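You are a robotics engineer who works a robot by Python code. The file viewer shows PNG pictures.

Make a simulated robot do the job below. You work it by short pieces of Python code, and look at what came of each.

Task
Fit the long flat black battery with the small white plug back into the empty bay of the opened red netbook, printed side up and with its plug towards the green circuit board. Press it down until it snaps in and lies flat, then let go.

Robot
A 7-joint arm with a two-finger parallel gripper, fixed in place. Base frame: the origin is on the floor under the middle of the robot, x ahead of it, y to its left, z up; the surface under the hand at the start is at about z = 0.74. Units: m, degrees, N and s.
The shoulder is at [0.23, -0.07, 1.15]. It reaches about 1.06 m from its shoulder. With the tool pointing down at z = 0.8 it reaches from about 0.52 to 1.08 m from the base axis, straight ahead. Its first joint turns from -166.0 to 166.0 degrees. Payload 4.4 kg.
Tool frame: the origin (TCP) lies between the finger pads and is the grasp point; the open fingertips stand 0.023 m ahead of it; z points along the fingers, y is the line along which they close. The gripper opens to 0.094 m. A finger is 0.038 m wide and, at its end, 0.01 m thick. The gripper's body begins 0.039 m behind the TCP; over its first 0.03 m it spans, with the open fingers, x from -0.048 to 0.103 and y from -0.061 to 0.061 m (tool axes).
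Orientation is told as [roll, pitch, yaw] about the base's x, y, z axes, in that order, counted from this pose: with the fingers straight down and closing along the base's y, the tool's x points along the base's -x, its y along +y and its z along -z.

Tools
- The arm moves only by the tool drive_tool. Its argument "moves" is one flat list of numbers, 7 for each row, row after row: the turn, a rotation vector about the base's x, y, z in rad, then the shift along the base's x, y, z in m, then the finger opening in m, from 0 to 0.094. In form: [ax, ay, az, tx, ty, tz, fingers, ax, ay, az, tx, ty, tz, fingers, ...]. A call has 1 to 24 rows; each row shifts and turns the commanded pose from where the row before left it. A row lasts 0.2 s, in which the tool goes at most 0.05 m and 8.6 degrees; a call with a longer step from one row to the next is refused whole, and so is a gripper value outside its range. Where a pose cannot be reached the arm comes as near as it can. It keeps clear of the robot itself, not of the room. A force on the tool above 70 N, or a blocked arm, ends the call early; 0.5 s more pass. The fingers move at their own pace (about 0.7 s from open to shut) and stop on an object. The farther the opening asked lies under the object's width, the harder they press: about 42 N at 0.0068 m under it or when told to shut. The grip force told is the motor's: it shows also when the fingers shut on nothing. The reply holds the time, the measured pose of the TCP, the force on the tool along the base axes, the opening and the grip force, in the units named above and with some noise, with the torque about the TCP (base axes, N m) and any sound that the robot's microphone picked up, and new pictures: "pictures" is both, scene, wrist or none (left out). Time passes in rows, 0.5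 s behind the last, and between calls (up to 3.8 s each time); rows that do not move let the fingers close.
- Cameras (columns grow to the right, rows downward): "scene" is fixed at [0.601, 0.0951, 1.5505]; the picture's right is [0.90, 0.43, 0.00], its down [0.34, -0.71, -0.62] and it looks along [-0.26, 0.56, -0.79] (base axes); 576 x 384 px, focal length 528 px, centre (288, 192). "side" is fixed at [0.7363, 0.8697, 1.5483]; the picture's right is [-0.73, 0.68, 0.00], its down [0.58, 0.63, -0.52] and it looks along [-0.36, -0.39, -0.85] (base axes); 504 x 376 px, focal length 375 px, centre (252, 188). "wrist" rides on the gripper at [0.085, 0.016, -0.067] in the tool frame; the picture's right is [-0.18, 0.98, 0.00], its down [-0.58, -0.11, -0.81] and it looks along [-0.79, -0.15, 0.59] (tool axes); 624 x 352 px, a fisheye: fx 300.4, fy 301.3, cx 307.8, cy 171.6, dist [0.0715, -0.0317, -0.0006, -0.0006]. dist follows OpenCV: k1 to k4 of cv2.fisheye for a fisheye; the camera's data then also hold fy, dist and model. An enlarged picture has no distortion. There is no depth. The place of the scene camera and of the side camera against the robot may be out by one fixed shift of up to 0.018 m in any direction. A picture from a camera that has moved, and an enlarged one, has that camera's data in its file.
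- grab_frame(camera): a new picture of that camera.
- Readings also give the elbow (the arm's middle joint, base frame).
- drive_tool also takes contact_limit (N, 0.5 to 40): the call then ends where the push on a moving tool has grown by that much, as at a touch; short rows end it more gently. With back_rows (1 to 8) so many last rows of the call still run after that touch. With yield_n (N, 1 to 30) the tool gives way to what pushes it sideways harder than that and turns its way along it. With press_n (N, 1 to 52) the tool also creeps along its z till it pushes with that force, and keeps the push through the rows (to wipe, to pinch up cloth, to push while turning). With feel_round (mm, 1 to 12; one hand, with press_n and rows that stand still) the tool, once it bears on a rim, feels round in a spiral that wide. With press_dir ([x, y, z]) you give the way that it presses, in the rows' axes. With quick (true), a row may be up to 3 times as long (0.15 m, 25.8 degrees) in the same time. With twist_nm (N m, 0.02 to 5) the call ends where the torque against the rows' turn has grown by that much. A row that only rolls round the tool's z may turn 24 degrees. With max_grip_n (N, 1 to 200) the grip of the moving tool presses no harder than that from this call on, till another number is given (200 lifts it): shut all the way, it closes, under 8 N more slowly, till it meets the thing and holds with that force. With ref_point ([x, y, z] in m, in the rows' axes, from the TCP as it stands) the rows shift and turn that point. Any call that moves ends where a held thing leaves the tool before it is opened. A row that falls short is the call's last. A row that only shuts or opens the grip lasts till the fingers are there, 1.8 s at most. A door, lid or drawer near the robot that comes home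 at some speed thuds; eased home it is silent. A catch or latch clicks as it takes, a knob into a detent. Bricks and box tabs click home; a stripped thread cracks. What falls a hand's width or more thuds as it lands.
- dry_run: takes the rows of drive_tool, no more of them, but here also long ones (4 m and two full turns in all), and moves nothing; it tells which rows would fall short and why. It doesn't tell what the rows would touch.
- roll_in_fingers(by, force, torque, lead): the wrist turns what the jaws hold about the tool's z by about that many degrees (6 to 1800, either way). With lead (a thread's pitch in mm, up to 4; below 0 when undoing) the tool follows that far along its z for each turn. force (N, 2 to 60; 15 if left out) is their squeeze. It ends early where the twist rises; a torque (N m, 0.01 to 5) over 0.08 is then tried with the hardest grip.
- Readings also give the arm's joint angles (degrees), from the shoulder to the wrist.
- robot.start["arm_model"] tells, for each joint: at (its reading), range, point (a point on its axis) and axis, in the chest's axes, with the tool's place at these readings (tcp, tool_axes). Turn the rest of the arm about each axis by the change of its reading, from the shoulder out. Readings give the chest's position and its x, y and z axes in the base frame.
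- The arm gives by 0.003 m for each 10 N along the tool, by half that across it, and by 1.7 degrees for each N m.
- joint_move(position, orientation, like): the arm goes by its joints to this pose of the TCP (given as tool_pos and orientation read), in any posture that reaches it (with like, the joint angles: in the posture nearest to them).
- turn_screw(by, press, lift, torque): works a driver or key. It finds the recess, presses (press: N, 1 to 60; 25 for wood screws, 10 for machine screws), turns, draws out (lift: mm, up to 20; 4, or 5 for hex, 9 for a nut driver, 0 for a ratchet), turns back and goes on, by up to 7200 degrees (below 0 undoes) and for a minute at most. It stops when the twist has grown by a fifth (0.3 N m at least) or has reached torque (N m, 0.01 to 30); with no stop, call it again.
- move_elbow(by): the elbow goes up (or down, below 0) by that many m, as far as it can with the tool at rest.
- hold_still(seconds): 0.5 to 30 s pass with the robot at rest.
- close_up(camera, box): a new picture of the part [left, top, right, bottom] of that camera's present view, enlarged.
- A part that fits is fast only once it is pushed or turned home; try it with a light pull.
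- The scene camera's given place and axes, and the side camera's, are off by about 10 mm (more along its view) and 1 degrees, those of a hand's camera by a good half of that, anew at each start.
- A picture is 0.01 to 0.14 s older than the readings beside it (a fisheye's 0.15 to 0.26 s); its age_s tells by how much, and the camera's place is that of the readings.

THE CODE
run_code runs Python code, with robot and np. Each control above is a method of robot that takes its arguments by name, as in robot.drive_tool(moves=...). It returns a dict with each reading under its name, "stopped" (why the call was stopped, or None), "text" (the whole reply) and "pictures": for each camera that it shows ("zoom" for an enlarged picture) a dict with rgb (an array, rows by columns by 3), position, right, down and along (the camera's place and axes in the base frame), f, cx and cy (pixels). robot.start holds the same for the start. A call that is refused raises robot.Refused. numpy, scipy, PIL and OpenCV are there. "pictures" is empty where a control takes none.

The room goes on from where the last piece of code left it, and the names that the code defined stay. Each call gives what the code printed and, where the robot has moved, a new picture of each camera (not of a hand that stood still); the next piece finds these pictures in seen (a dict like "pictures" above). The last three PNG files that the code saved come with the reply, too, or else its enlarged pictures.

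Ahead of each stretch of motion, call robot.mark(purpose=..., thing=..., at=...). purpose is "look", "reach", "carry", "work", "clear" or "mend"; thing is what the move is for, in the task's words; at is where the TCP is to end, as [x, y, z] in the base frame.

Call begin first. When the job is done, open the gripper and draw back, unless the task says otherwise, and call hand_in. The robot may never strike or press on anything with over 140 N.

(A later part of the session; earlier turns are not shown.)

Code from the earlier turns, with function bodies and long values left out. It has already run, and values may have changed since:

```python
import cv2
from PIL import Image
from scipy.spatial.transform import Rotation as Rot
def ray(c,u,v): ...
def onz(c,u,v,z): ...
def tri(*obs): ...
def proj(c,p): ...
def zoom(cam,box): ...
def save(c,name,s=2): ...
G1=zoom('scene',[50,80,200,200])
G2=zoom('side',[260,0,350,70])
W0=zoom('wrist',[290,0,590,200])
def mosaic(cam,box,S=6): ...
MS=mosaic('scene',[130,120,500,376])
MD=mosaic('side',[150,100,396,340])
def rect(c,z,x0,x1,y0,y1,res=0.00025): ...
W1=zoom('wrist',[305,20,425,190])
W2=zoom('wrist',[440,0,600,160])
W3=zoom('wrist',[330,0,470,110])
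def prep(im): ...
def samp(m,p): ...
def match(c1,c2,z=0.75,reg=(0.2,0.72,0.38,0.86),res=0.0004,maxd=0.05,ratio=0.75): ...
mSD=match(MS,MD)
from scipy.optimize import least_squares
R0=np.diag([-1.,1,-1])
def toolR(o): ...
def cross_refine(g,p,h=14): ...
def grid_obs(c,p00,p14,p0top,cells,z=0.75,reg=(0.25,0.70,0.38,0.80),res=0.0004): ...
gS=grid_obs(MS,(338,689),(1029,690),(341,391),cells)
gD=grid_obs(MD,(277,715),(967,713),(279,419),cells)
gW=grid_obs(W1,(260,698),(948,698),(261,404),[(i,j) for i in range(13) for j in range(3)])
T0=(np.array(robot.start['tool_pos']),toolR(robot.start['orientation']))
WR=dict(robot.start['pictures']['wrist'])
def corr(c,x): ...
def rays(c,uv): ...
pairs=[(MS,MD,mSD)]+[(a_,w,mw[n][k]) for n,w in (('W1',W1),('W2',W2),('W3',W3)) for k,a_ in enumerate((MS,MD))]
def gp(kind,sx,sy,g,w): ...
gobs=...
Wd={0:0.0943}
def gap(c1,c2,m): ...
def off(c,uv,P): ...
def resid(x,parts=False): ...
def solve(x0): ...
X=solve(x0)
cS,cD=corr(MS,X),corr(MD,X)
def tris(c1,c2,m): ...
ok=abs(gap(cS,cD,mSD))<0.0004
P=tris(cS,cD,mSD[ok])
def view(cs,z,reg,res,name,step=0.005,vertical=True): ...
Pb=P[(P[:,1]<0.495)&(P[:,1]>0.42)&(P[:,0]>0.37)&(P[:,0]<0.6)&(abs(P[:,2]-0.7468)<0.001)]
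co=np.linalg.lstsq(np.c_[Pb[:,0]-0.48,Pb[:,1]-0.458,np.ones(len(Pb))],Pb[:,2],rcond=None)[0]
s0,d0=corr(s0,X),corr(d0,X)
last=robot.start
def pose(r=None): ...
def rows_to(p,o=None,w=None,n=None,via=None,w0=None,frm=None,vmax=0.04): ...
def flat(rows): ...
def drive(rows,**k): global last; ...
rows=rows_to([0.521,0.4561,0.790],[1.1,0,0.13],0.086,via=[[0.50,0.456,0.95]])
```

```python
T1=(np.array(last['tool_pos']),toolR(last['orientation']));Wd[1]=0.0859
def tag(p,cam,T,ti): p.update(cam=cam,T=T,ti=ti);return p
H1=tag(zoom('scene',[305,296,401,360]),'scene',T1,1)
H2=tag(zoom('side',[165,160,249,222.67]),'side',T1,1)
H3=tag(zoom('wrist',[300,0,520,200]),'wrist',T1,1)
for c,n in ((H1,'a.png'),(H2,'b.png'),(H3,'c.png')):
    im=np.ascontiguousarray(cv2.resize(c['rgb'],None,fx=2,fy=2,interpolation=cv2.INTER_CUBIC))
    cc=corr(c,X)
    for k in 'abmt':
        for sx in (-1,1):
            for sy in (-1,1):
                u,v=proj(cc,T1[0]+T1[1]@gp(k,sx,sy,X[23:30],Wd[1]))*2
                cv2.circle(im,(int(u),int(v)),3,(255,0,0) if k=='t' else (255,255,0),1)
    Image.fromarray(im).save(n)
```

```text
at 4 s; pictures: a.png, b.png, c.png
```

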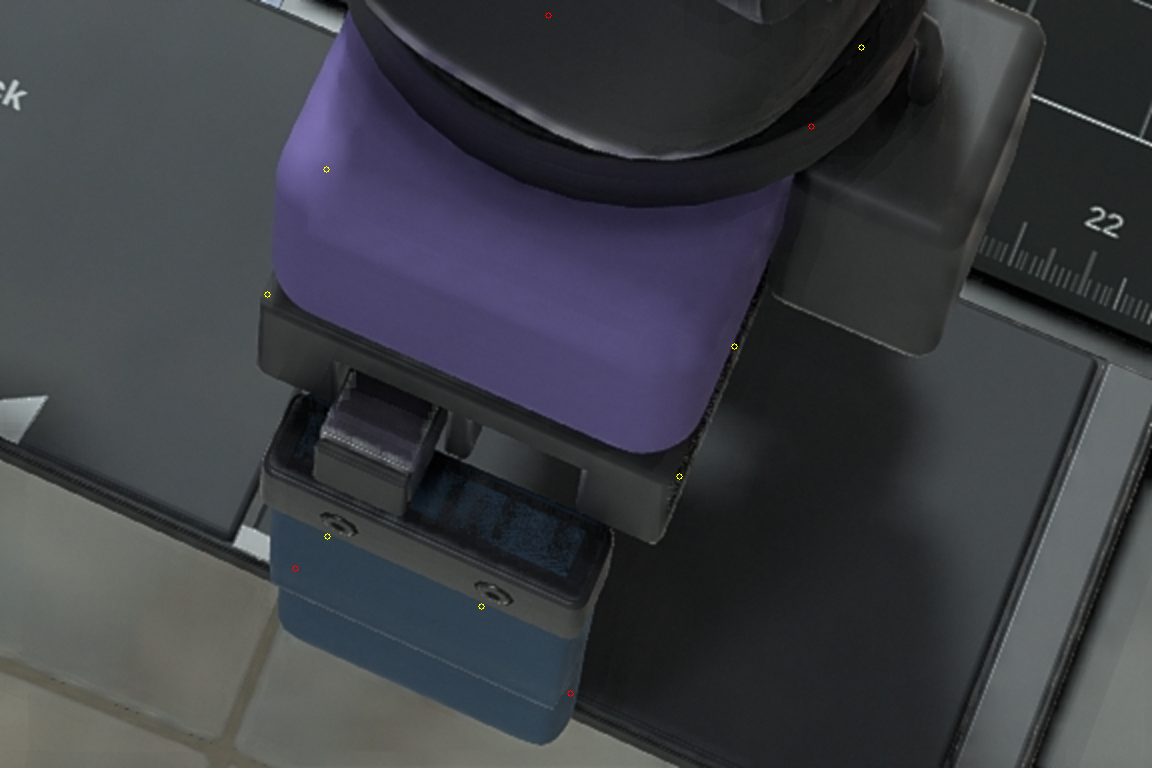

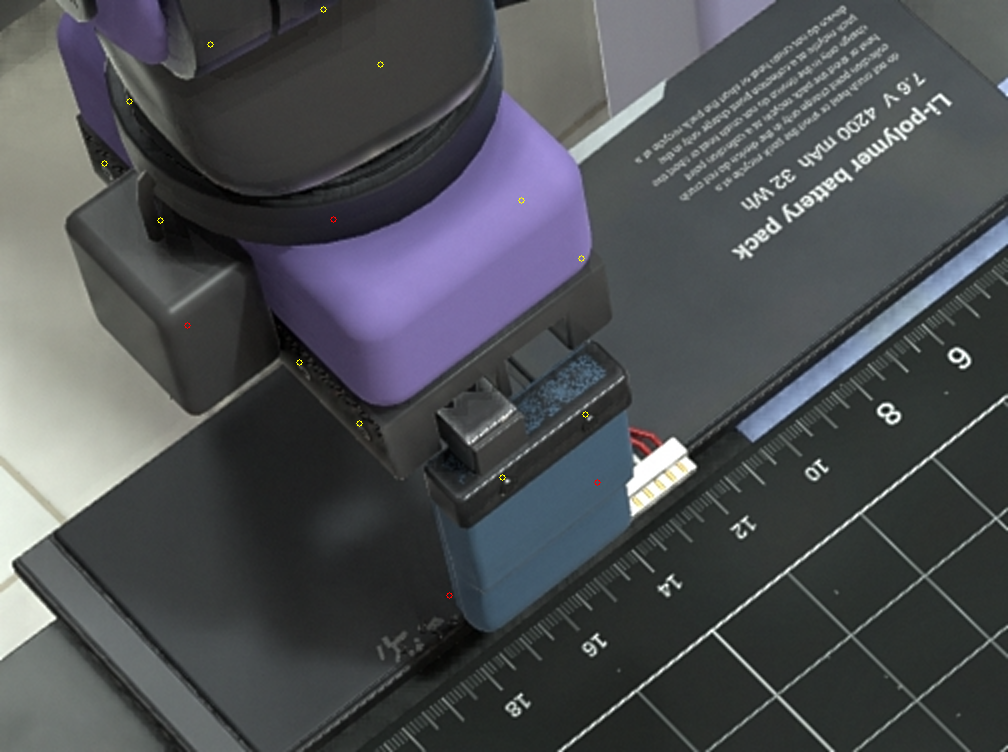

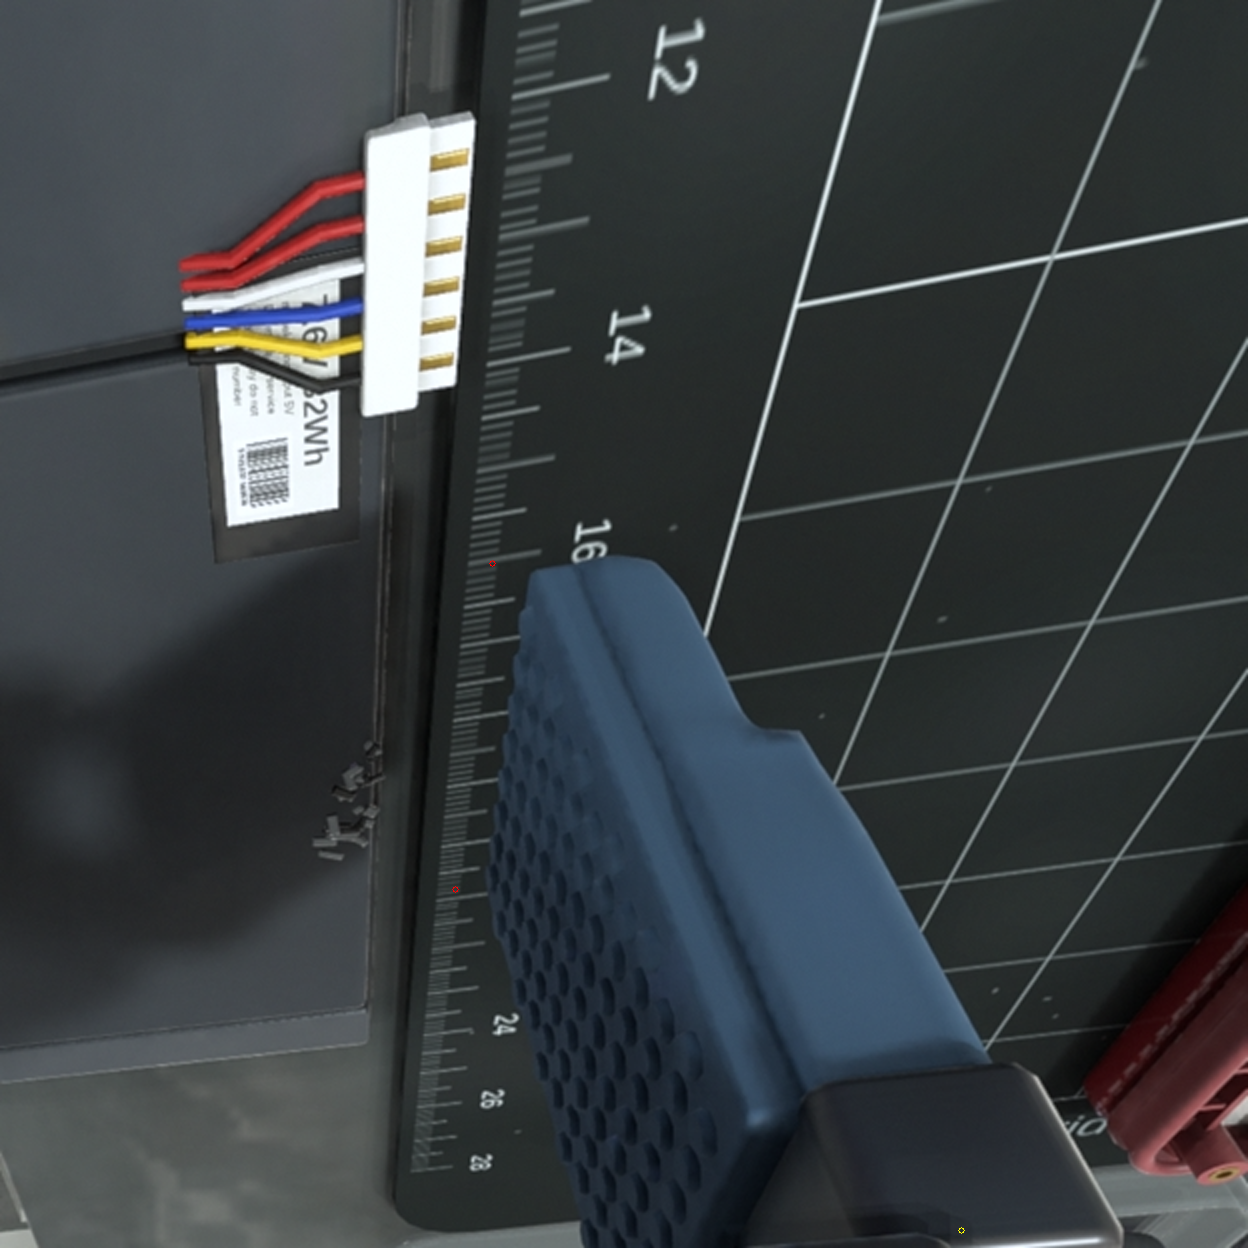

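```python
H4=tag(zoom('wrist',[110,20,310,260]),'wrist',T1,1)
H5=tag(zoom('wrist',[400,0,600,200]),'wrist',T1,1)
H6=tag(zoom('wrist',[160,0,420,200]),'wrist',T1,1)
H7=tag(zoom('wrist',[105,235,215,310]),'wrist',T1,1)
save(H4,'a.png');save(H7,'b.png')
view([corr(H3,X),corr(H5,X)],0.7428,(0.46,0.66,0.48,0.62),0.0002,'c.png')
```

```text
at 4 s; pictures: a.png, b.png, c.png
```

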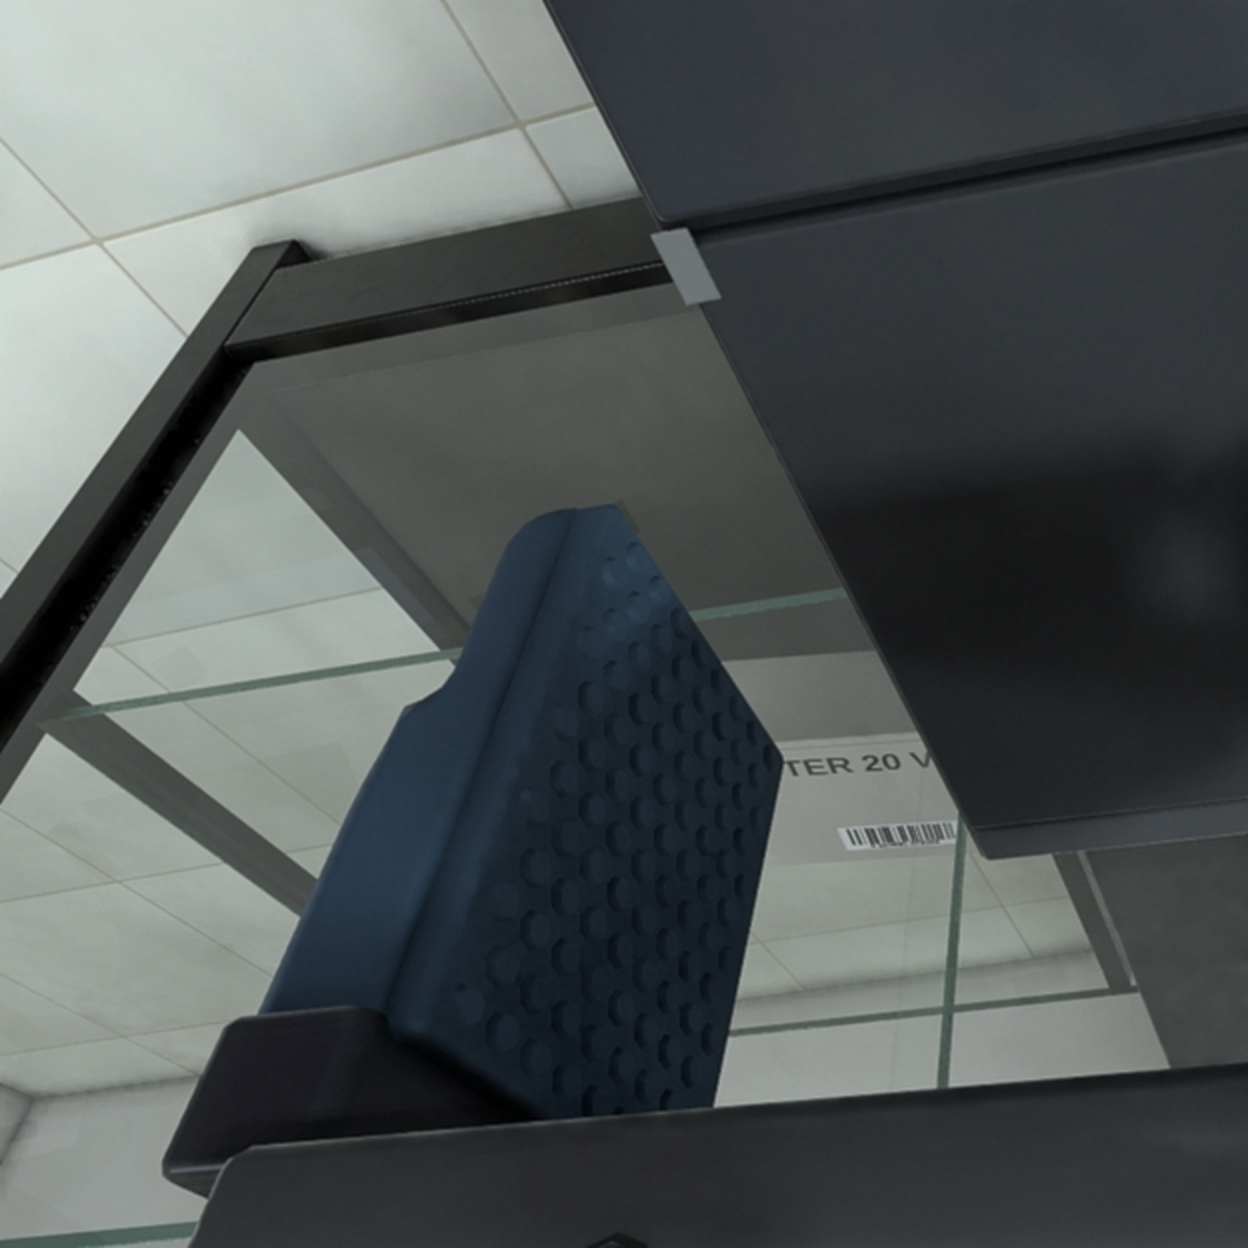

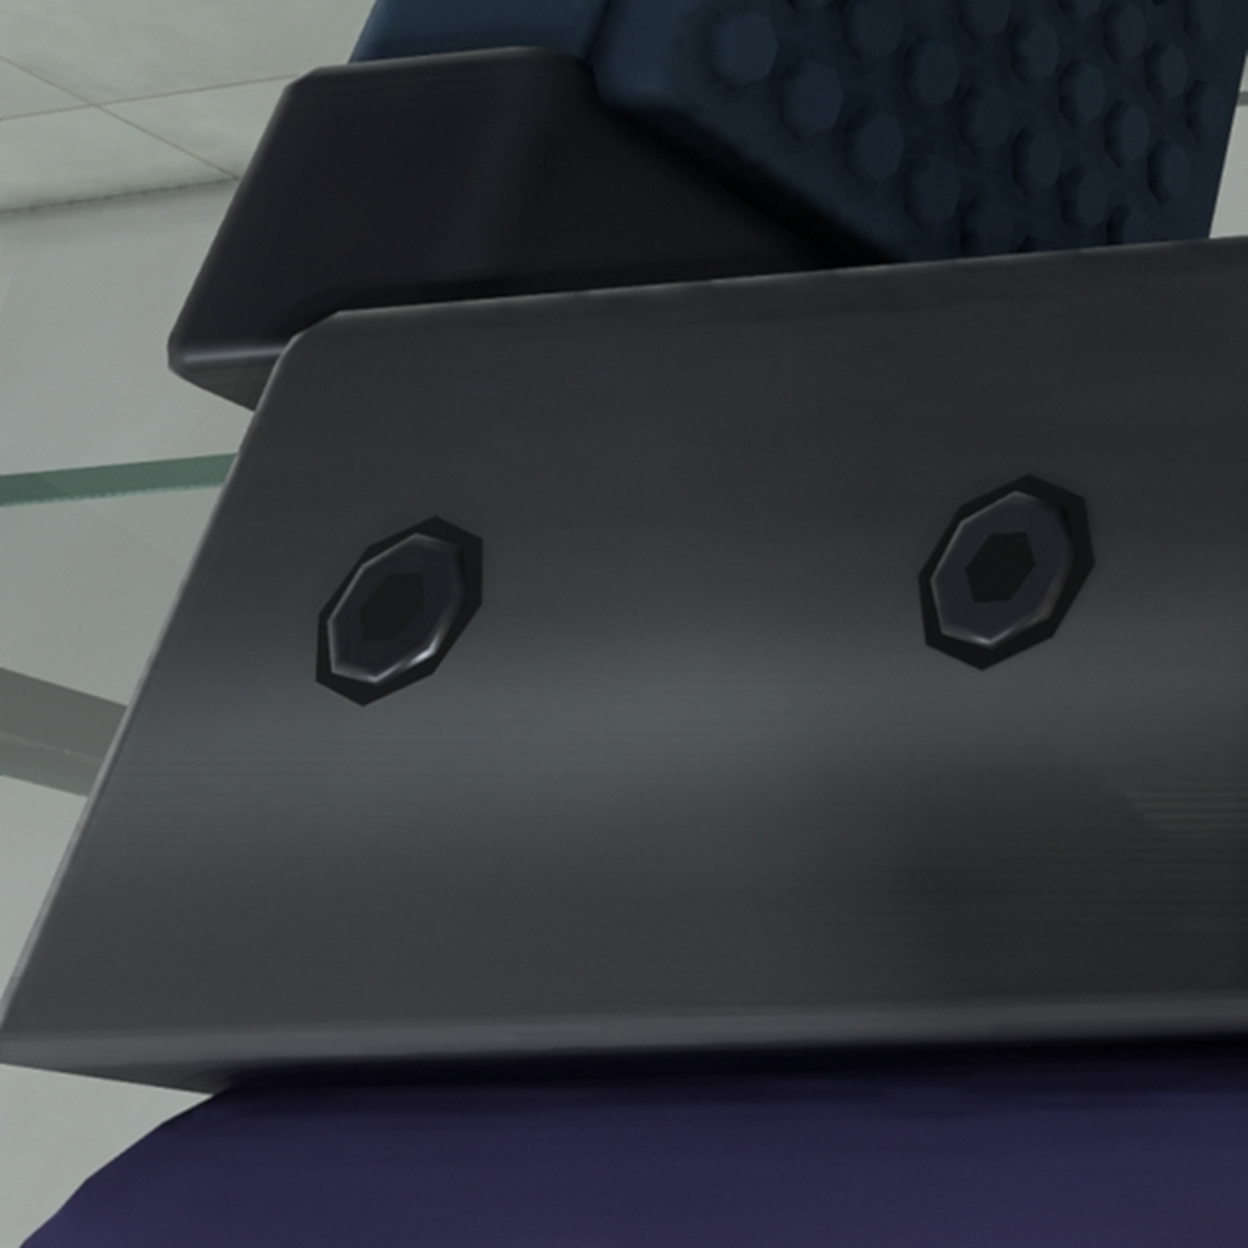

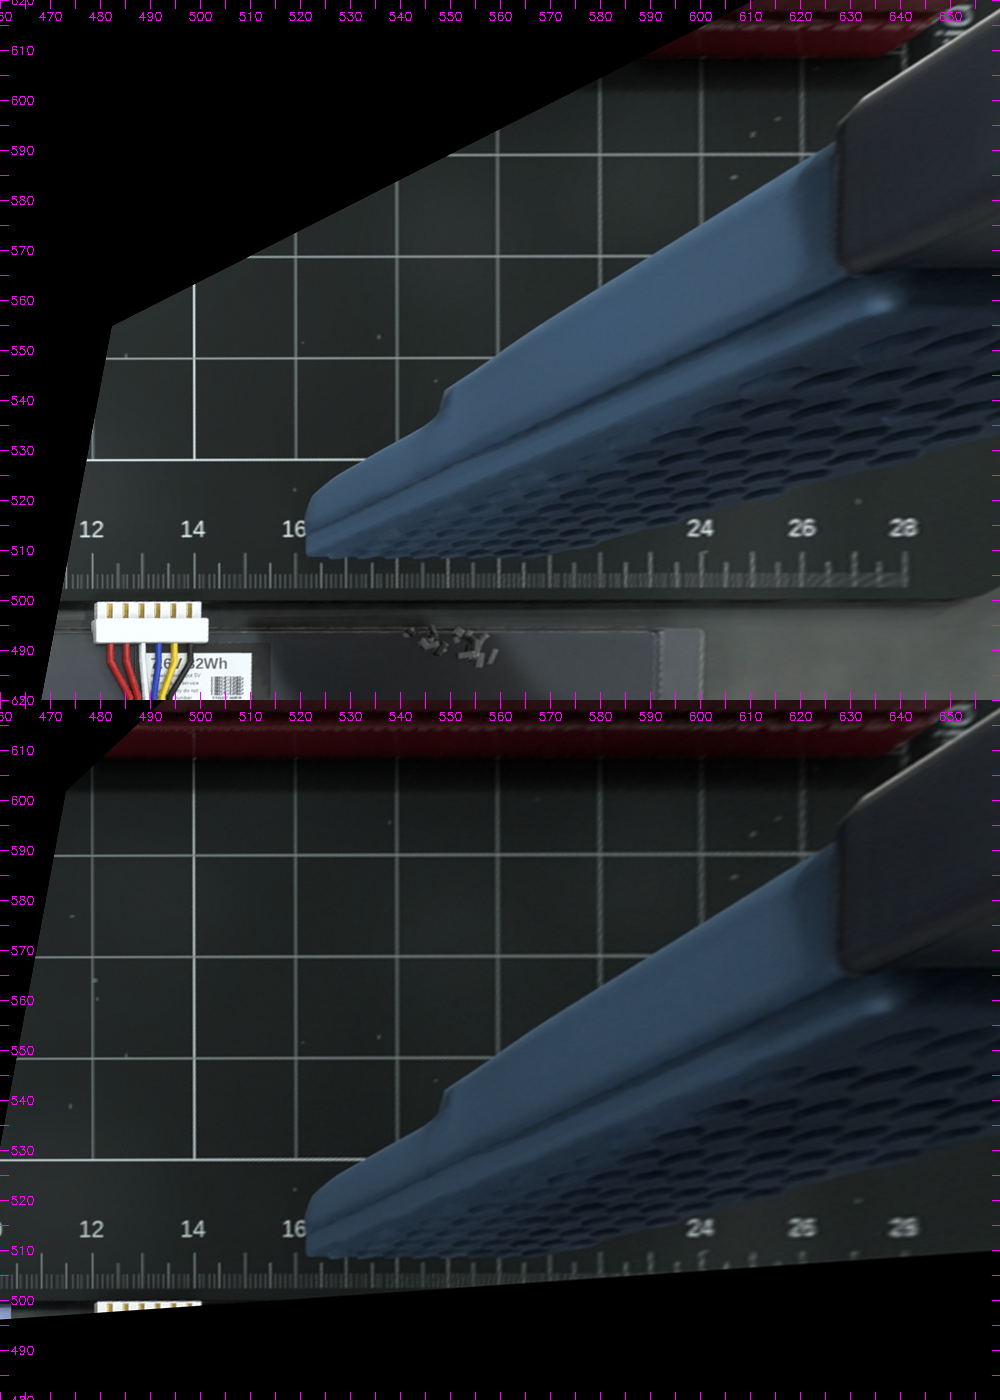

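```python
cw=corr(H5,X)
# grid points in H5 (rectified with current X)
def grid_obs2(c,cells,X,res=0.0003):
    gx,gy,gz,gyaw,gs=X[18:23];reg=(0.34,0.66,0.50,0.62)
    A,u,v=rect(corr(c,X),gz,*reg,res); g=cv2.cvtColor(A,cv2.COLOR_RGB2GRAY).astype(np.float32);out=[]
    for i,j in cells:
        x=gx+gs*0.02*(i-gyaw*j);y=gy+gs*0.02*(j+gyaw*i)
        p0=np.array([(x-reg[0])/res,(reg[3]-y)/res]);p=cross_refine(g,p0+[1,-3])
        if p is not None and np.linalg.norm(p-p0)<10: out.append([i*0.02,j*0.02,samp(u,p),samp(v,p)])
    return np.array(out)
gH=grid_obs2(H5,[(6,0),(7,0),(6,1),(7,1),(8,1),(9,1),(6,2),(7,2),(8,2),(9,2),(10,2),(7,3),(8,3),(9,3),(10,3),(11,3),(12,3)],X);print(len(gH))
grids=[(MS,gS),(MD,gD),(W1,gW),(H5,gH)]
mh=[(a_,w,match(a_,w,z=0.746,reg=(0.45,0.66,0.41,0.62),res=0.00025,maxd=0.006)) for a_ in (MS,MD) for w in (H3,H6)]
print([len(m[2]) for m in mh])
pairs=pairs[:7]+[m for m in mh if len(m[2])]
gobs=[g for g in gobs[:18] if g[0] is not WR]+[(H7,'b',1,-1,393/2,606/2),(H7,'a',1,-1,1001/2,567/2),
 (H1,'m',1,-1,338/2,524/2),(H1,'m',-1,-1,492/2,593/2),(H2,'m',-1,1,505/2,485/2),(H2,'m',1,1,588/2,421/2),(H2,'b',-1,1,366/2,431/2),(H2,'a',-1,1,305/2,371/2),
 (H4,'t',1,-1,617/2,505/2),(H4,'t',-1,-1,783/2,758/2),(H3,'t',1,1,531/2,572/2),(H3,'t',-1,1,488/2,885/2)]
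NP=2
def dT(ti,x):
    k=33+6*ti; return x[k:k+3],Rot.from_rotvec(x[k+3:k+6]).as_matrix()
def TT(c,x):
    p,R=c['T'];dp,dR=dT(c['ti'],x);return p+dp,dR@R
corr0=corr
def corr(c,x):
    d=corr0(c,x)
    if c['cam']=='wrist' and c.get('ti') is not None and len(x)>33+6*c['ti']:
        dp,dR=dT(c['ti'],x);p=c['T'][0]
        d['position']=p+dp+dR@(d['position']-p)
        for k in ('right','down','along'): d[k]=dR@d[k]
    return d
def gp2(k,sx,sy,x,w):
    if k=='t': return np.array([sx*x[30],sy*(w/2+x[31]),x[32]])
    return gp(k,sx,sy,x[23:30],w)
PS={0:(0.001,0.002),1:(0.0001,0.001)}
def resid(x,parts=False):
    r={}
    r['prior']=np.r_[x[0:3]/[.012,.012,.018],x[3:6]/.017,x[6:9]/[.012,.012,.018],x[9:12]/.017,x[12:15]/.005,x[15:18]/.01,(x[22]-1)/0.003,(x[30]-0.018)/0.002,(x[31]-0.0005)/0.001,(x[32]-0.0227)/0.0003]
    r['pose']=np.concatenate([np.r_[x[33+6*i:36+6*i]/PS[i][0],x[36+6*i:39+6*i]/PS[i][1]] for i in range(NP)])
    r['pairs']=np.concatenate([gap(corr(a_,x),corr(b_,x),m)/0.0003 for a_,b_,m in pairs])
    gx,gy,gz,gyaw,gs=x[18:23];cs,sn=np.cos(gyaw),np.sin(gyaw)
    r['grid']=np.concatenate([off(corr(c_,x),g[:,2:],np.stack([gx+gs*(cs*g[:,0]-sn*g[:,1]),gy+gs*(sn*g[:,0]+cs*g[:,1]),np.full(len(g),gz)],1))/(0.0005 if c_['cam']=='wrist' and c_['ti']>0 else 0.0002) for c_,g in grids])
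    out=[]
    for c_,k,sx,sy,u,v in gobs:
        p,R=TT(c_,x)
        out.append(off(corr(c_,x),[u,v],p+R@gp2(k,sx,sy,x,Wd[c_['ti']]))/((0.004 if k=='t' else 0.002) if c_['cam']=='wrist' else (0.0012 if k=='t' else 0.0004)))
    r['grip']=np.concatenate(out)
    return r if parts else np.concatenate(list(r.values()))
Xold=X.copy()
X=solve(np.r_[X,0.018,0.0005,0.0227,np.zeros(12)])
print(resid(X,True)['pose'])
```

```text
17
[5, 4, 0, 0]
[[ 0.004  -0.009   0.0027 -0.0008 -0.0288  0.0047]
 [ 0.006  -0.0007 -0.011  -0.0106  0.0042 -0.0008]
 [ 0.0013 -0.0014  0.001   0.0011  0.0047  0.0031]]
[0.358  0.5264 0.7443 0.0003 0.9978] [ 0.021   0.0392  0.0253 -0.0475  0.01    0.0155 -0.0334  0.0183  0.0012
  0.0227  0.0001  0.0002  0.001   0.0012 -0.0001  0.0003 -0.     -0.
 -0.     -0.0005  0.     -0.0001]
prior 0.2840763254158664 22
pose 0.07450964352353523 12
pairs 0.23874883065944652 709
grid 0.16163444089412182 364
grip 0.611925370984012 56
[[-0.1, -0.1], [0.8, -0.6], [-0.7, 0.2], [0.6, 0.2], [1.9, -0.8], [2.0, 1.8], [0.5, 0.8], [1.6, 0.8], [0.5, -0.9], [0.4, -0.9], [0.5, 1.1], [0.3, 0.6], [0.5, -0.5], [-0.7, 0.2], [-0.5, 0.2], [0.1, 0.2], [-0.4, -4.0], [-0.1, -4.6], [-0.6, 5.2], [-0.3, 5.3], [-0.7, 0.6], [-0.9, 1.1], [-0.6, -0.1], [-0.5, -1.0], [-2.8, 0.3], [-2.5, -0.4], [-2.1, 0.0], [-1.8, 0.3]]
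[0.0004 0.0004 0.0006 0.0019 0.0021]
[ 0.0564  0.1509  1.0128  0.5897 -0.0292  0.1449 -0.004  -0.024  -0.0864
 -0.5285  0.0067 -0.0626]
at 4 s; pictures: none, as the robot has not moved
```

```python
def camA(c):
    A=np.array([c['right'],c['down'],c['along']]).T;U,_,Vt=np.linalg.svd(A);return U@Vt
for n,c,T in (('start',WR,T0),('W0',W0,T0),('W1',W1,T0),('seen',seen['wrist'],T1),('H3',H3,T1),('H4',H4,T1),('H5',H5,T1),('H7',H7,T1)):
    print(n,c['position'],T[1].T@(c['position']-T[0]),Rot.from_matrix(T[1].T@camA(c)).as_rotvec())
g=robot.grab_frame(camera='wrist');print(g['text']);print(g.keys())
```

```text
start [0.0966 0.449  1.1155] [ 0.0854  0.0141 -0.068 ] [-0.6787 -0.8183  1.6113]
W0 [0.0966 0.449  1.1155] [ 0.0854  0.0141 -0.068 ] [-0.6787 -0.8183  1.6113]
W1 [0.0966 0.449  1.1155] [ 0.0854  0.0141 -0.068 ] [-0.6787 -0.8183  1.6113]
seen [0.4351 0.4688 0.8595] [ 0.0849  0.016  -0.0689] [-0.6786 -0.8155  1.6112]
H3 [0.4351 0.4688 0.8595] [ 0.0849  0.016  -0.0689] [-0.6786 -0.8155  1.6112]
H4 [0.4351 0.4688 0.8595] [ 0.0849  0.016  -0.0689] [-0.6786 -0.8155  1.6112]
H5 [0.4351 0.4688 0.8595] [ 0.0849  0.016  -0.0689] [-0.6786 -0.8155  1.6112]
H7 [0.4351 0.4688 0.8595] [ 0.0849  0.016  -0.0689] [-0.6786 -0.8155  1.6112]
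taken
dict_keys(['stopped', 'text', 'taken', 'pictures'])
at 4 s; pictures: none, as the robot has not moved
```

```python
Arel=Rot.from_rotvec([-0.67865,-0.8169,1.61125]).as_matrix();OFF=np.array([0.0851,0.0156,-0.0675])
def Tcam(c):
    R=camA(c)@Arel.T;return np.array(c['position'])-R@OFF,R
def ori(R): return Rot.from_matrix(R@R0.T).as_euler('xyz',degrees=True)
T0c,T1c=Tcam(WR),Tcam(H3);print(T0c[0],ori(T0c[1]),T1c[0],ori(T1c[1]))
for p in (MS,MD,G1,G2,W0,W1,W2,W3,WR): p['T']=T0c
for p in (H1,H2,H3,H4,H5,H6,H7): p['T']=T1c
X=solve(X);print(resid(X,True)['pose'])
```

```text
[0.1815 0.4334 1.0478] [ 0.0611  0.1512 -0.0354] [0.5202 0.4545 0.7917] [1.0402 0.0479 0.0385]
[[ 0.0053 -0.0094  0.0014 -0.0016 -0.0305  0.0032]
 [ 0.0059 -0.0011 -0.0115 -0.0102  0.0034 -0.0028]
 [ 0.0004 -0.0003  0.0008  0.0017  0.0057  0.0013]]
[0.3583 0.5254 0.7451 0.0025 0.998 ] [ 0.0214  0.0392  0.0264 -0.0484  0.01    0.0149 -0.033   0.0183  0.0008
  0.0227  0.0002  0.0001  0.001   0.0003 -0.0008  0.0004 -0.     -0.
 -0.     -0.0001  0.0002 -0.0001]
prior 0.17802742775698924 22
pose 0.14770527353008323 12
pairs 0.22736690486527755 709
grid 0.16631074864109466 364
grip 0.36187288626810227 56
[[-0.7, -0.3], [-0.4, 0.3], [-0.6, 0.3], [-0.2, 0.4], [0.8, -0.7], [1.4, 0.3], [0.4, 0.1], [0.5, -0.4], [-0.3, -0.9], [-0.4, -0.6], [-0.4, 0.2], [0.1, -0.2], [-0.1, -0.5], [-0.1, 0.2], [0.1, 0.2], [-0.0, -0.1], [-0.5, -0.0], [-0.0, 0.2], [0.5, 0.2], [0.6, 0.4], [0.8, 0.6], [0.6, 1.2], [-1.3, 1.0], [-0.5, 0.8], [-0.1, -0.4], [-0.1, -0.6], [0.2, 0.2], [-0.1, 0.5]]
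[0.0004 0.0004 0.0005 0.0018 0.0021]
[ 0.1998  0.1129  0.9507  0.1634 -0.3794  0.2247 -0.0188 -0.0204 -0.084
 -0.1258  0.2005 -0.132 ]
at 4 s; pictures: none, as the robot has not moved
```

```python
def simfit(A,B):
    a0,b0=A.mean(0),B.mean(0);U,S,Vt=np.linalg.svd((B-b0).T@(A-a0));D=np.diag([1,1,np.linalg.det(U@Vt)]);R=U@D@Vt
    s=(S*np.diag(D)).sum()/((A-a0)**2).sum();return lambda p:(s*(np.array(p)-a0)@R.T+b0),R,s
Pold=P.copy()
def refresh():
    global cS,cD,P,o2n
    cS,cD=corr(MS,X),corr(MD,X);P=tris(cS,cD,mSD[ok]);o2n,R_,s_=simfit(Pold,P);print(Rot.from_matrix(R_).as_rotvec(degrees=True),s_,np.abs(o2n(Pold)-P).max())
refresh()
print('battery top centre',o2n([0.4808,0.4561,0.7468]),'grip pt',o2n([0.521,0.4562,0.7468]))
print('mat',o2n([0.521,0.505,0.7428]))
print('bay centre',o2n([0.5072,0.6533,0.754]),'rim',o2n([0.547,0.61,0.758]))
p,R=TT(H3,X);print('tool',p,ori(R),'tip mid',p+R@[0,0,0.023])
view([cS,cD],o2n([0.521,0.4562,0.7468])[2],(0.46,0.60,0.41,0.51),0.0002,'a.png')
view([corr(H6,X)],o2n([0.521,0.4562,0.7468])[2],(0.46,0.60,0.41,0.51),0.0002,'b.png')
```

```text
[-0.0399 -0.0052  0.0156] 0.9987376538035362 2.4573166839125804e-05
battery top centre [0.4805 0.4545 0.7491] grip pt [0.5206 0.4546 0.7491]
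mat [0.5206 0.5034 0.7451]
bay centre [0.5068 0.6515 0.7562] rim [0.5465 0.6082 0.7602]
tool [0.5202 0.4545 0.7916] [1.033  0.0594 0.0309] tip mid [0.5201 0.4549 0.7687]
at 4 s; pictures: a.png, b.png
```

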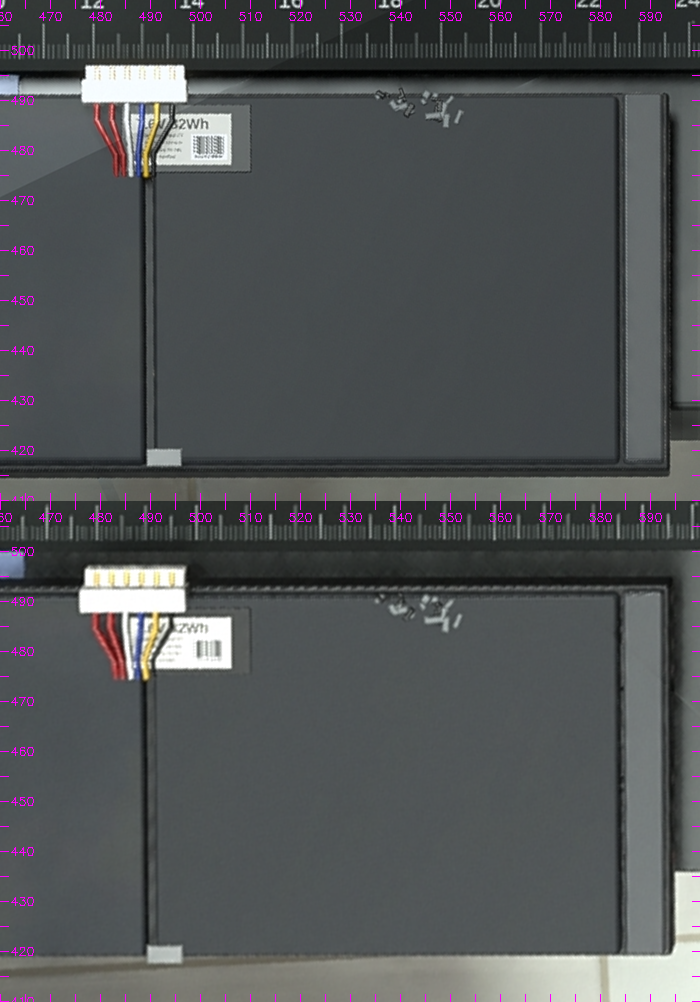

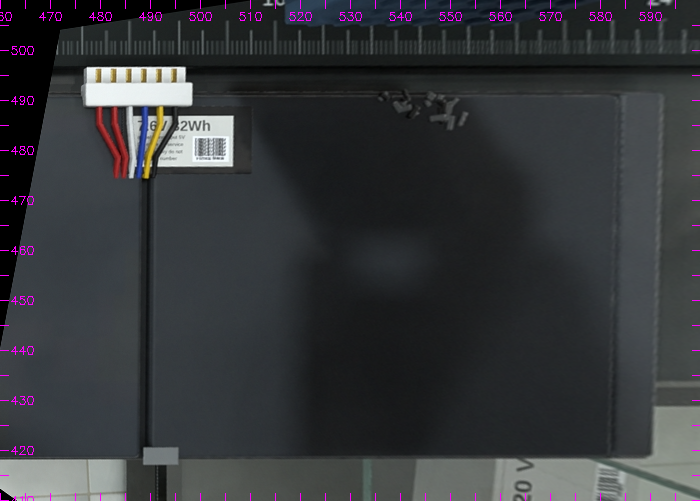

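```python
def rel(d,w,n,rv=(0,0,0)):
    u=np.linspace(0,1,n+1);s=np.diff(3*u**2-2*u**3)
    return [[*(np.array(rv)*k),*(np.array(d)*k),w] for k in s]
r2=drive(rel([0.0007,-0.0002,-0.0229],0.086,5,rv=np.radians([0.05,0,0.1])),contact_limit=5,pictures='wrist')
T2=Tcam(r2['pictures']['wrist']);print(T2[0],ori(T2[1]))
```

```text
t: 5.9
tool_pos: [0.5198, 0.4536, 0.7677]
orientation: [1.0, 0.0, 0.0]
wrist_force: [-0.3, 0.0, 0.4]
ft_torque: [-0.02, 0.01, 0.01]
grip_width: 0.0859
grasp_force: 0.0
joint angles: [-54.2, 62.9, 8.9, 100.3, -25.0, 17.7, 82.0]
elbow: [0.4805, 0.2864, 1.3221]
joints allow a turn about the tool's z of: [170.0, -290.0]
chest position: [0.2319, 0.0019, 1.1495]
chest axes: [[1.0, 0.0, -0.0012], [0.0, 1.0, -0.0008], [0.0012, 0.0008, 1.0]]
[0.5194 0.4543 0.7687] [1.0602 0.021  0.0745]
at 6 s; pictures: scene, wrist, side
```

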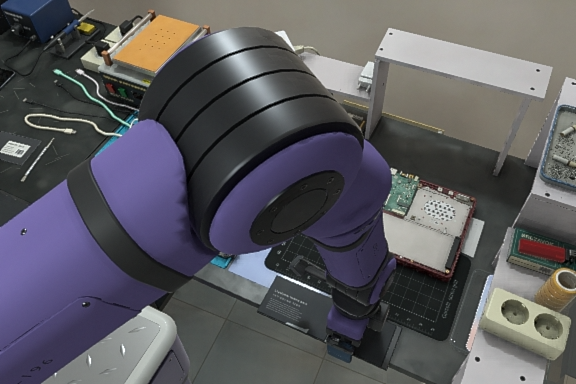

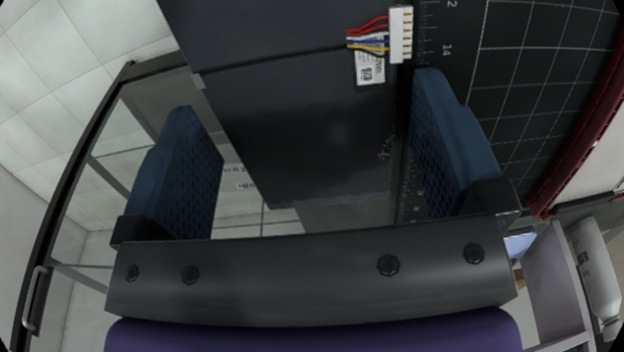

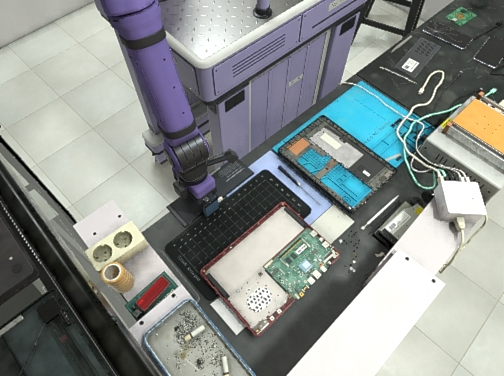

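```python
def overlay(c,T,w,name,pts=()):
    im=np.ascontiguousarray(cv2.resize(c['rgb'],None,fx=2,fy=2,interpolation=cv2.INTER_CUBIC))
    cc=corr0(c,X)
    for k in 'abmt':
        for sx in (-1,1):
            for sy in (-1,1):
                u,v=proj(cc,T[0]+T[1]@gp2(k,sx,sy,X,w))*2
                cv2.circle(im,(int(u),int(v)),3,(255,0,0) if k=='t' else (255,255,0),1)
    for p in pts:
        u,v=proj(cc,p)*2;cv2.circle(im,(int(u),int(v)),3,(0,255,0),1)
    Image.fromarray(im).save(name)
K1=tag(zoom('scene',[300,310,396,374]),'scene',T2,None)
K2=tag(zoom('side',[170,165,254,227.67]),'side',T2,None)
K3=tag(zoom('wrist',[320,0,520,200]),'wrist',T2,None)
print(Tcam(K3)[0])
gx,gy,gz,gyaw,gs=X[18:23]
GP=[np.array([gx+gs*0.02*(i-gyaw*j),gy+gs*0.02*(j+gyaw*i),gz]) for i in range(15) for j in range(4)]
overlay(K1,T2,0.0859,'a.png');overlay(K2,T2,0.0859,'b.png',GP);overlay(K3,T2,0.0859,'c.png',GP)
```

```text
[0.5194 0.4543 0.7687]
at 6 s; pictures: a.png, b.png, c.png
```

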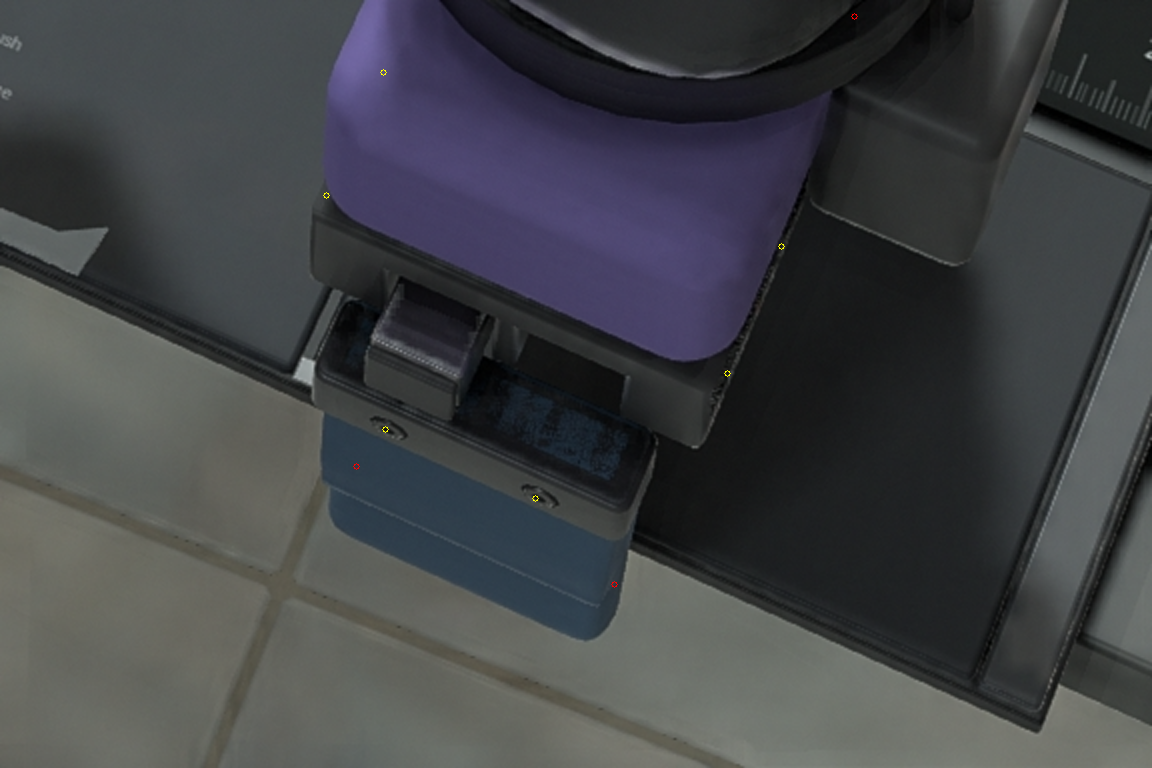

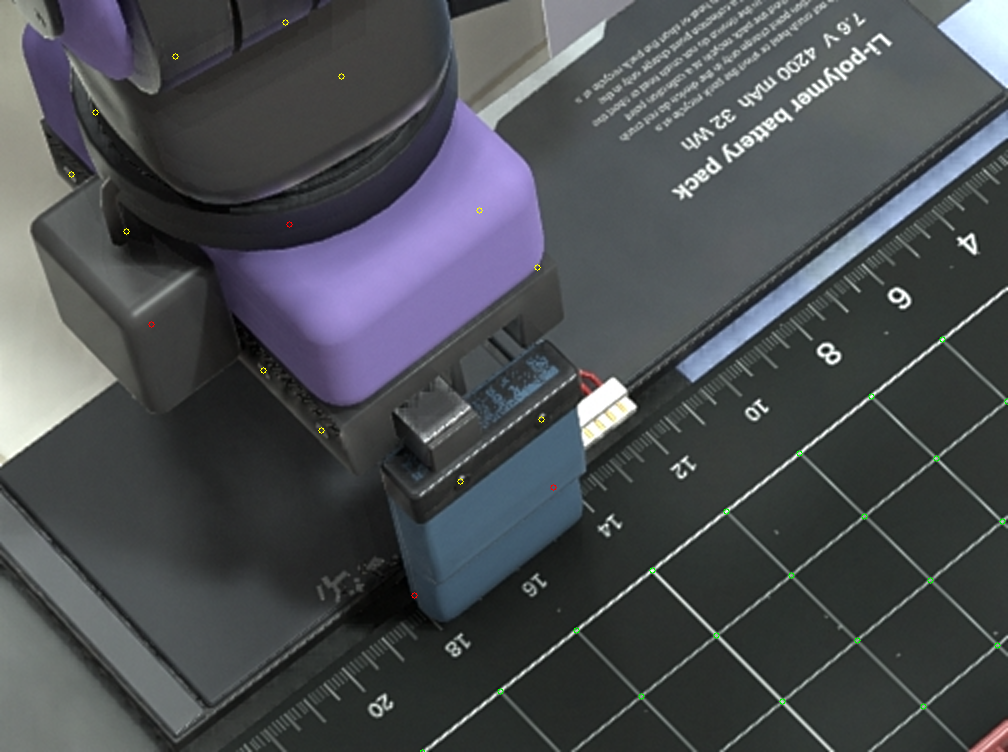

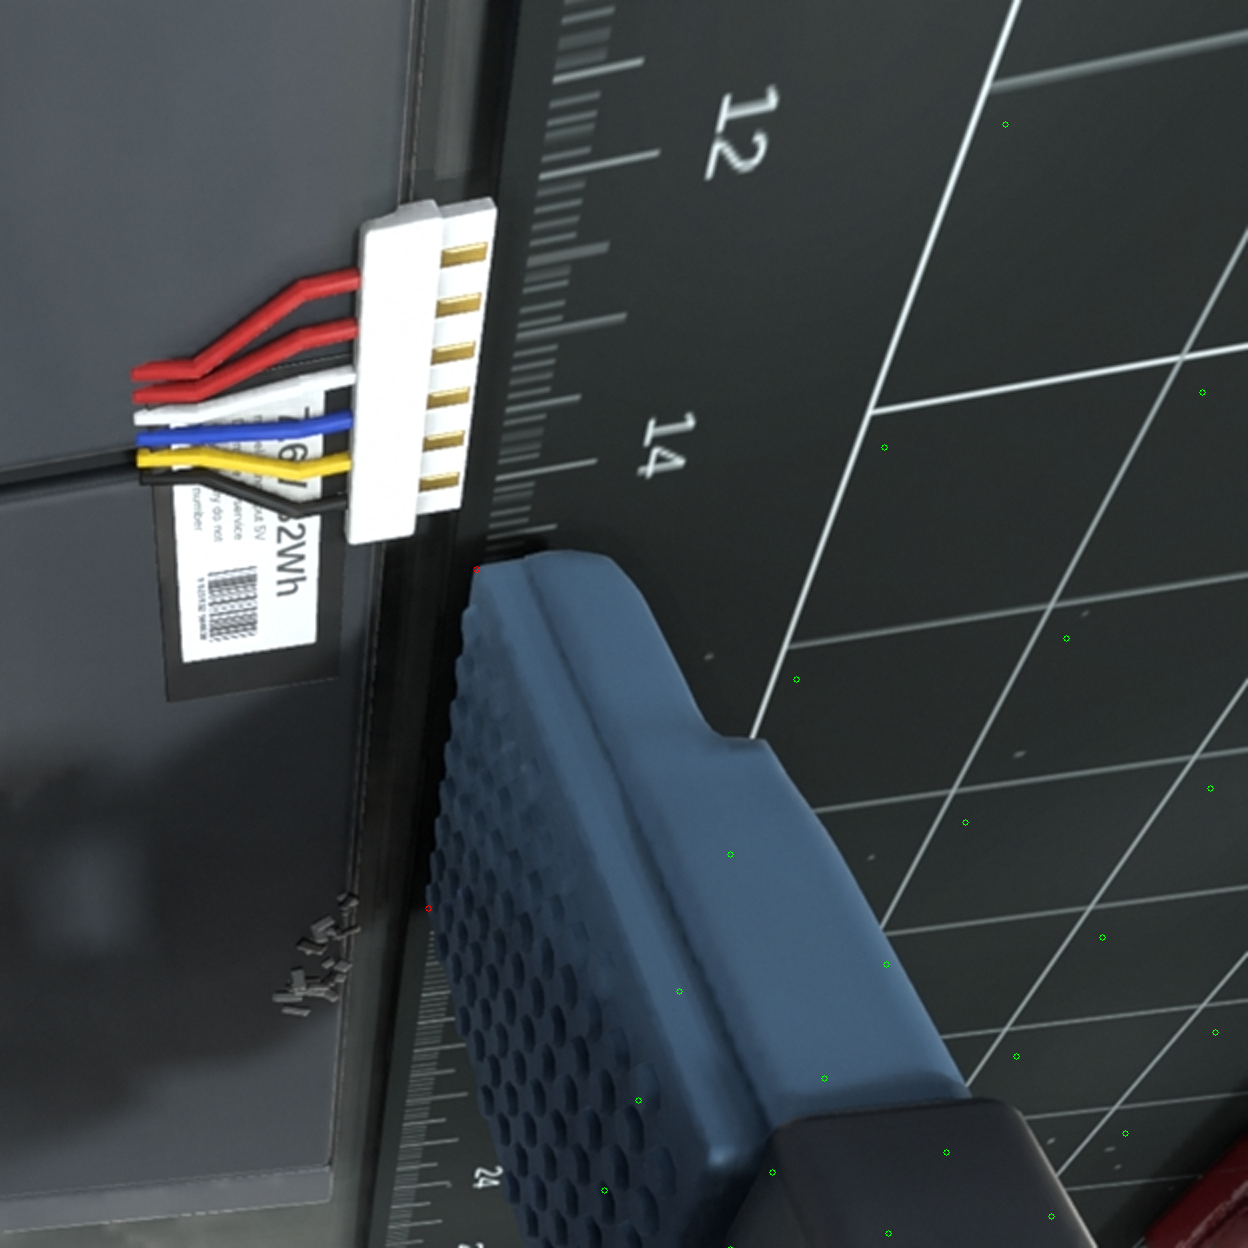

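```python
def wcam(c,T,x=None):
    x=X if x is None else x
    d=dict(c);A=T[1]@Arel;d['position']=T[0]+T[1]@OFF;d['right'],d['down'],d['along']=A.T;d['cam']='wrist';return corr0(d,x)
def GPt(i,j): return np.array([gx+gs*0.02*(i-gyaw*j),gy+gs*0.02*(j+gyaw*i),gz])
def toolfit(T,wobs,fobs,w):
    def f(q):
        Tq=(T[0]+q[:3],Rot.from_rotvec(q[3:]).as_matrix()@T[1]);r=[q[:3]/0.002,q[3:]/0.002]
        for c,uv,Pw in wobs: r.append(off(wcam(c,Tq),uv,Pw)/0.001)
        for c,k,sx,sy,u,v in fobs: r.append(off(corr0(c,X),[u,v],Tq[0]+Tq[1]@gp2(k,sx,sy,X,w))/0.0004)
        return np.concatenate(r)
    s=least_squares(f,np.zeros(6),x_scale=0.001);q=s.x
    Tq=(T[0]+q[:3],Rot.from_rotvec(q[3:]).as_matrix()@T[1]);print(Tq[0],ori(Tq[1]),'tip',Tq[0]+Tq[1]@[0,0,0.023],s.fun.round(1));return Tq
obs={(6,0):(988,93),(7,0):(871,412),(8,0):(788,647),(7,1):(1183,358),(8,1):(1051,606),(9,1):(950,792),(10,1):(882,934),(9,2):(1196,756),(10,2):(1087,911),(11,2):(1007,1031),(11,3):(1205,1004)}
wobs=[(K3,np.array(v)/2,GPt(*k)) for k,v in obs.items()]
fobs=[(K1,'m',1,-1,389/2,429/2),(K1,'m',-1,-1,539/2,496/2),(K2,'m',-1,1,461/2,481/2),(K2,'m',1,1,542/2,419/2)]
Ta=toolfit(T2,wobs,[],0.0859);Tb=toolfit(T2,[],fobs,0.0859);T2f=toolfit(T2,wobs,fobs,0.0859)
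```

```text
[0.5199 0.4539 0.7722] [1.065  0.0606 0.0928] tip [0.5199 0.4543 0.7492] [ 0.2 -0.2  1.8  0.   0.3  0.2 -0.4 -0.9  0.2  0.9 -0.6  0.1  0.1  0.4
  0.5  0.   1.6 -0.2 -1.6  1.  -0.1  0.6  1.1 -1.4 -0.1 -1.3 -0.5  0.6]
[0.5196 0.4545 0.7691] [1.0691 0.0195 0.1245] tip [0.5196 0.4549 0.7461] [ 0.1  0.1  0.2  0.1 -0.   0.4 -0.4 -0.4 -0.2  0.  -0.1  0.2 -0.4  0.2]
[0.5202 0.4544 0.7712] [ 1.1897 -0.1718 -0.0114] tip [0.5203 0.4549 0.7482] [ 0.4  0.1  1.3  1.1 -1.7 -0.7 -0.8 -1.8 -0.3  1.  -1.2  0.9  0.5  0.2
  0.7  0.4  1.5  0.5 -1.9  1.7  0.3  0.8  1.2 -1.  -0.1 -0.9 -0.2  0.6
  0.9 -1.7  1.3 -1.3 -2.6 -2.  -2.6 -1.9]
at 6 s; pictures: none, as the robot has not moved
```

```python
last=robot.hold_still(seconds=0.5);print(last['text'])
K1=tag(zoom('scene',[300,310,396,374]),'scene',T2,None)
K2=tag(zoom('side',[170,165,254,227.67]),'side',T2,None)
K3=tag(zoom('wrist',[320,0,520,200]),'wrist',T2,None)
T2=Tcam(K3);print(T2[0],ori(T2[1]))
overlay(K1,T2,0.0859,'a.png');overlay(K2,T2,0.0859,'b.png',GP);overlay(K3,T2,0.0859,'c.png',GP)
```

```text
t: 6.4
tool_pos: [0.52, 0.4536, 0.768]
orientation: [1.0, 0.0, 0.0]
wrist_force: [1.0, 0.0, 0.0]
mean force: [-0.03, 0.17, -0.68]
ft_torque: [-0.05, -0.01, -0.02]
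grip_width: 0.0859
grasp_force: 0.1
joint angles: [-54.2, 62.9, 8.9, 100.3, -25.0, 17.7, 82.0]
elbow: [0.4803, 0.2871, 1.3283]
chest position: [0.2319, 0.0019, 1.1495]
chest axes: [[1.0, 0.0, -0.0012], [0.0, 1.0, -0.0008], [0.0012, 0.0008, 1.0]]
[0.5195 0.4543 0.769 ] [ 1.0708 -0.0004  0.0636]
at 6 s; pictures: scene, wrist, side, a.png, b.png, c.png
```

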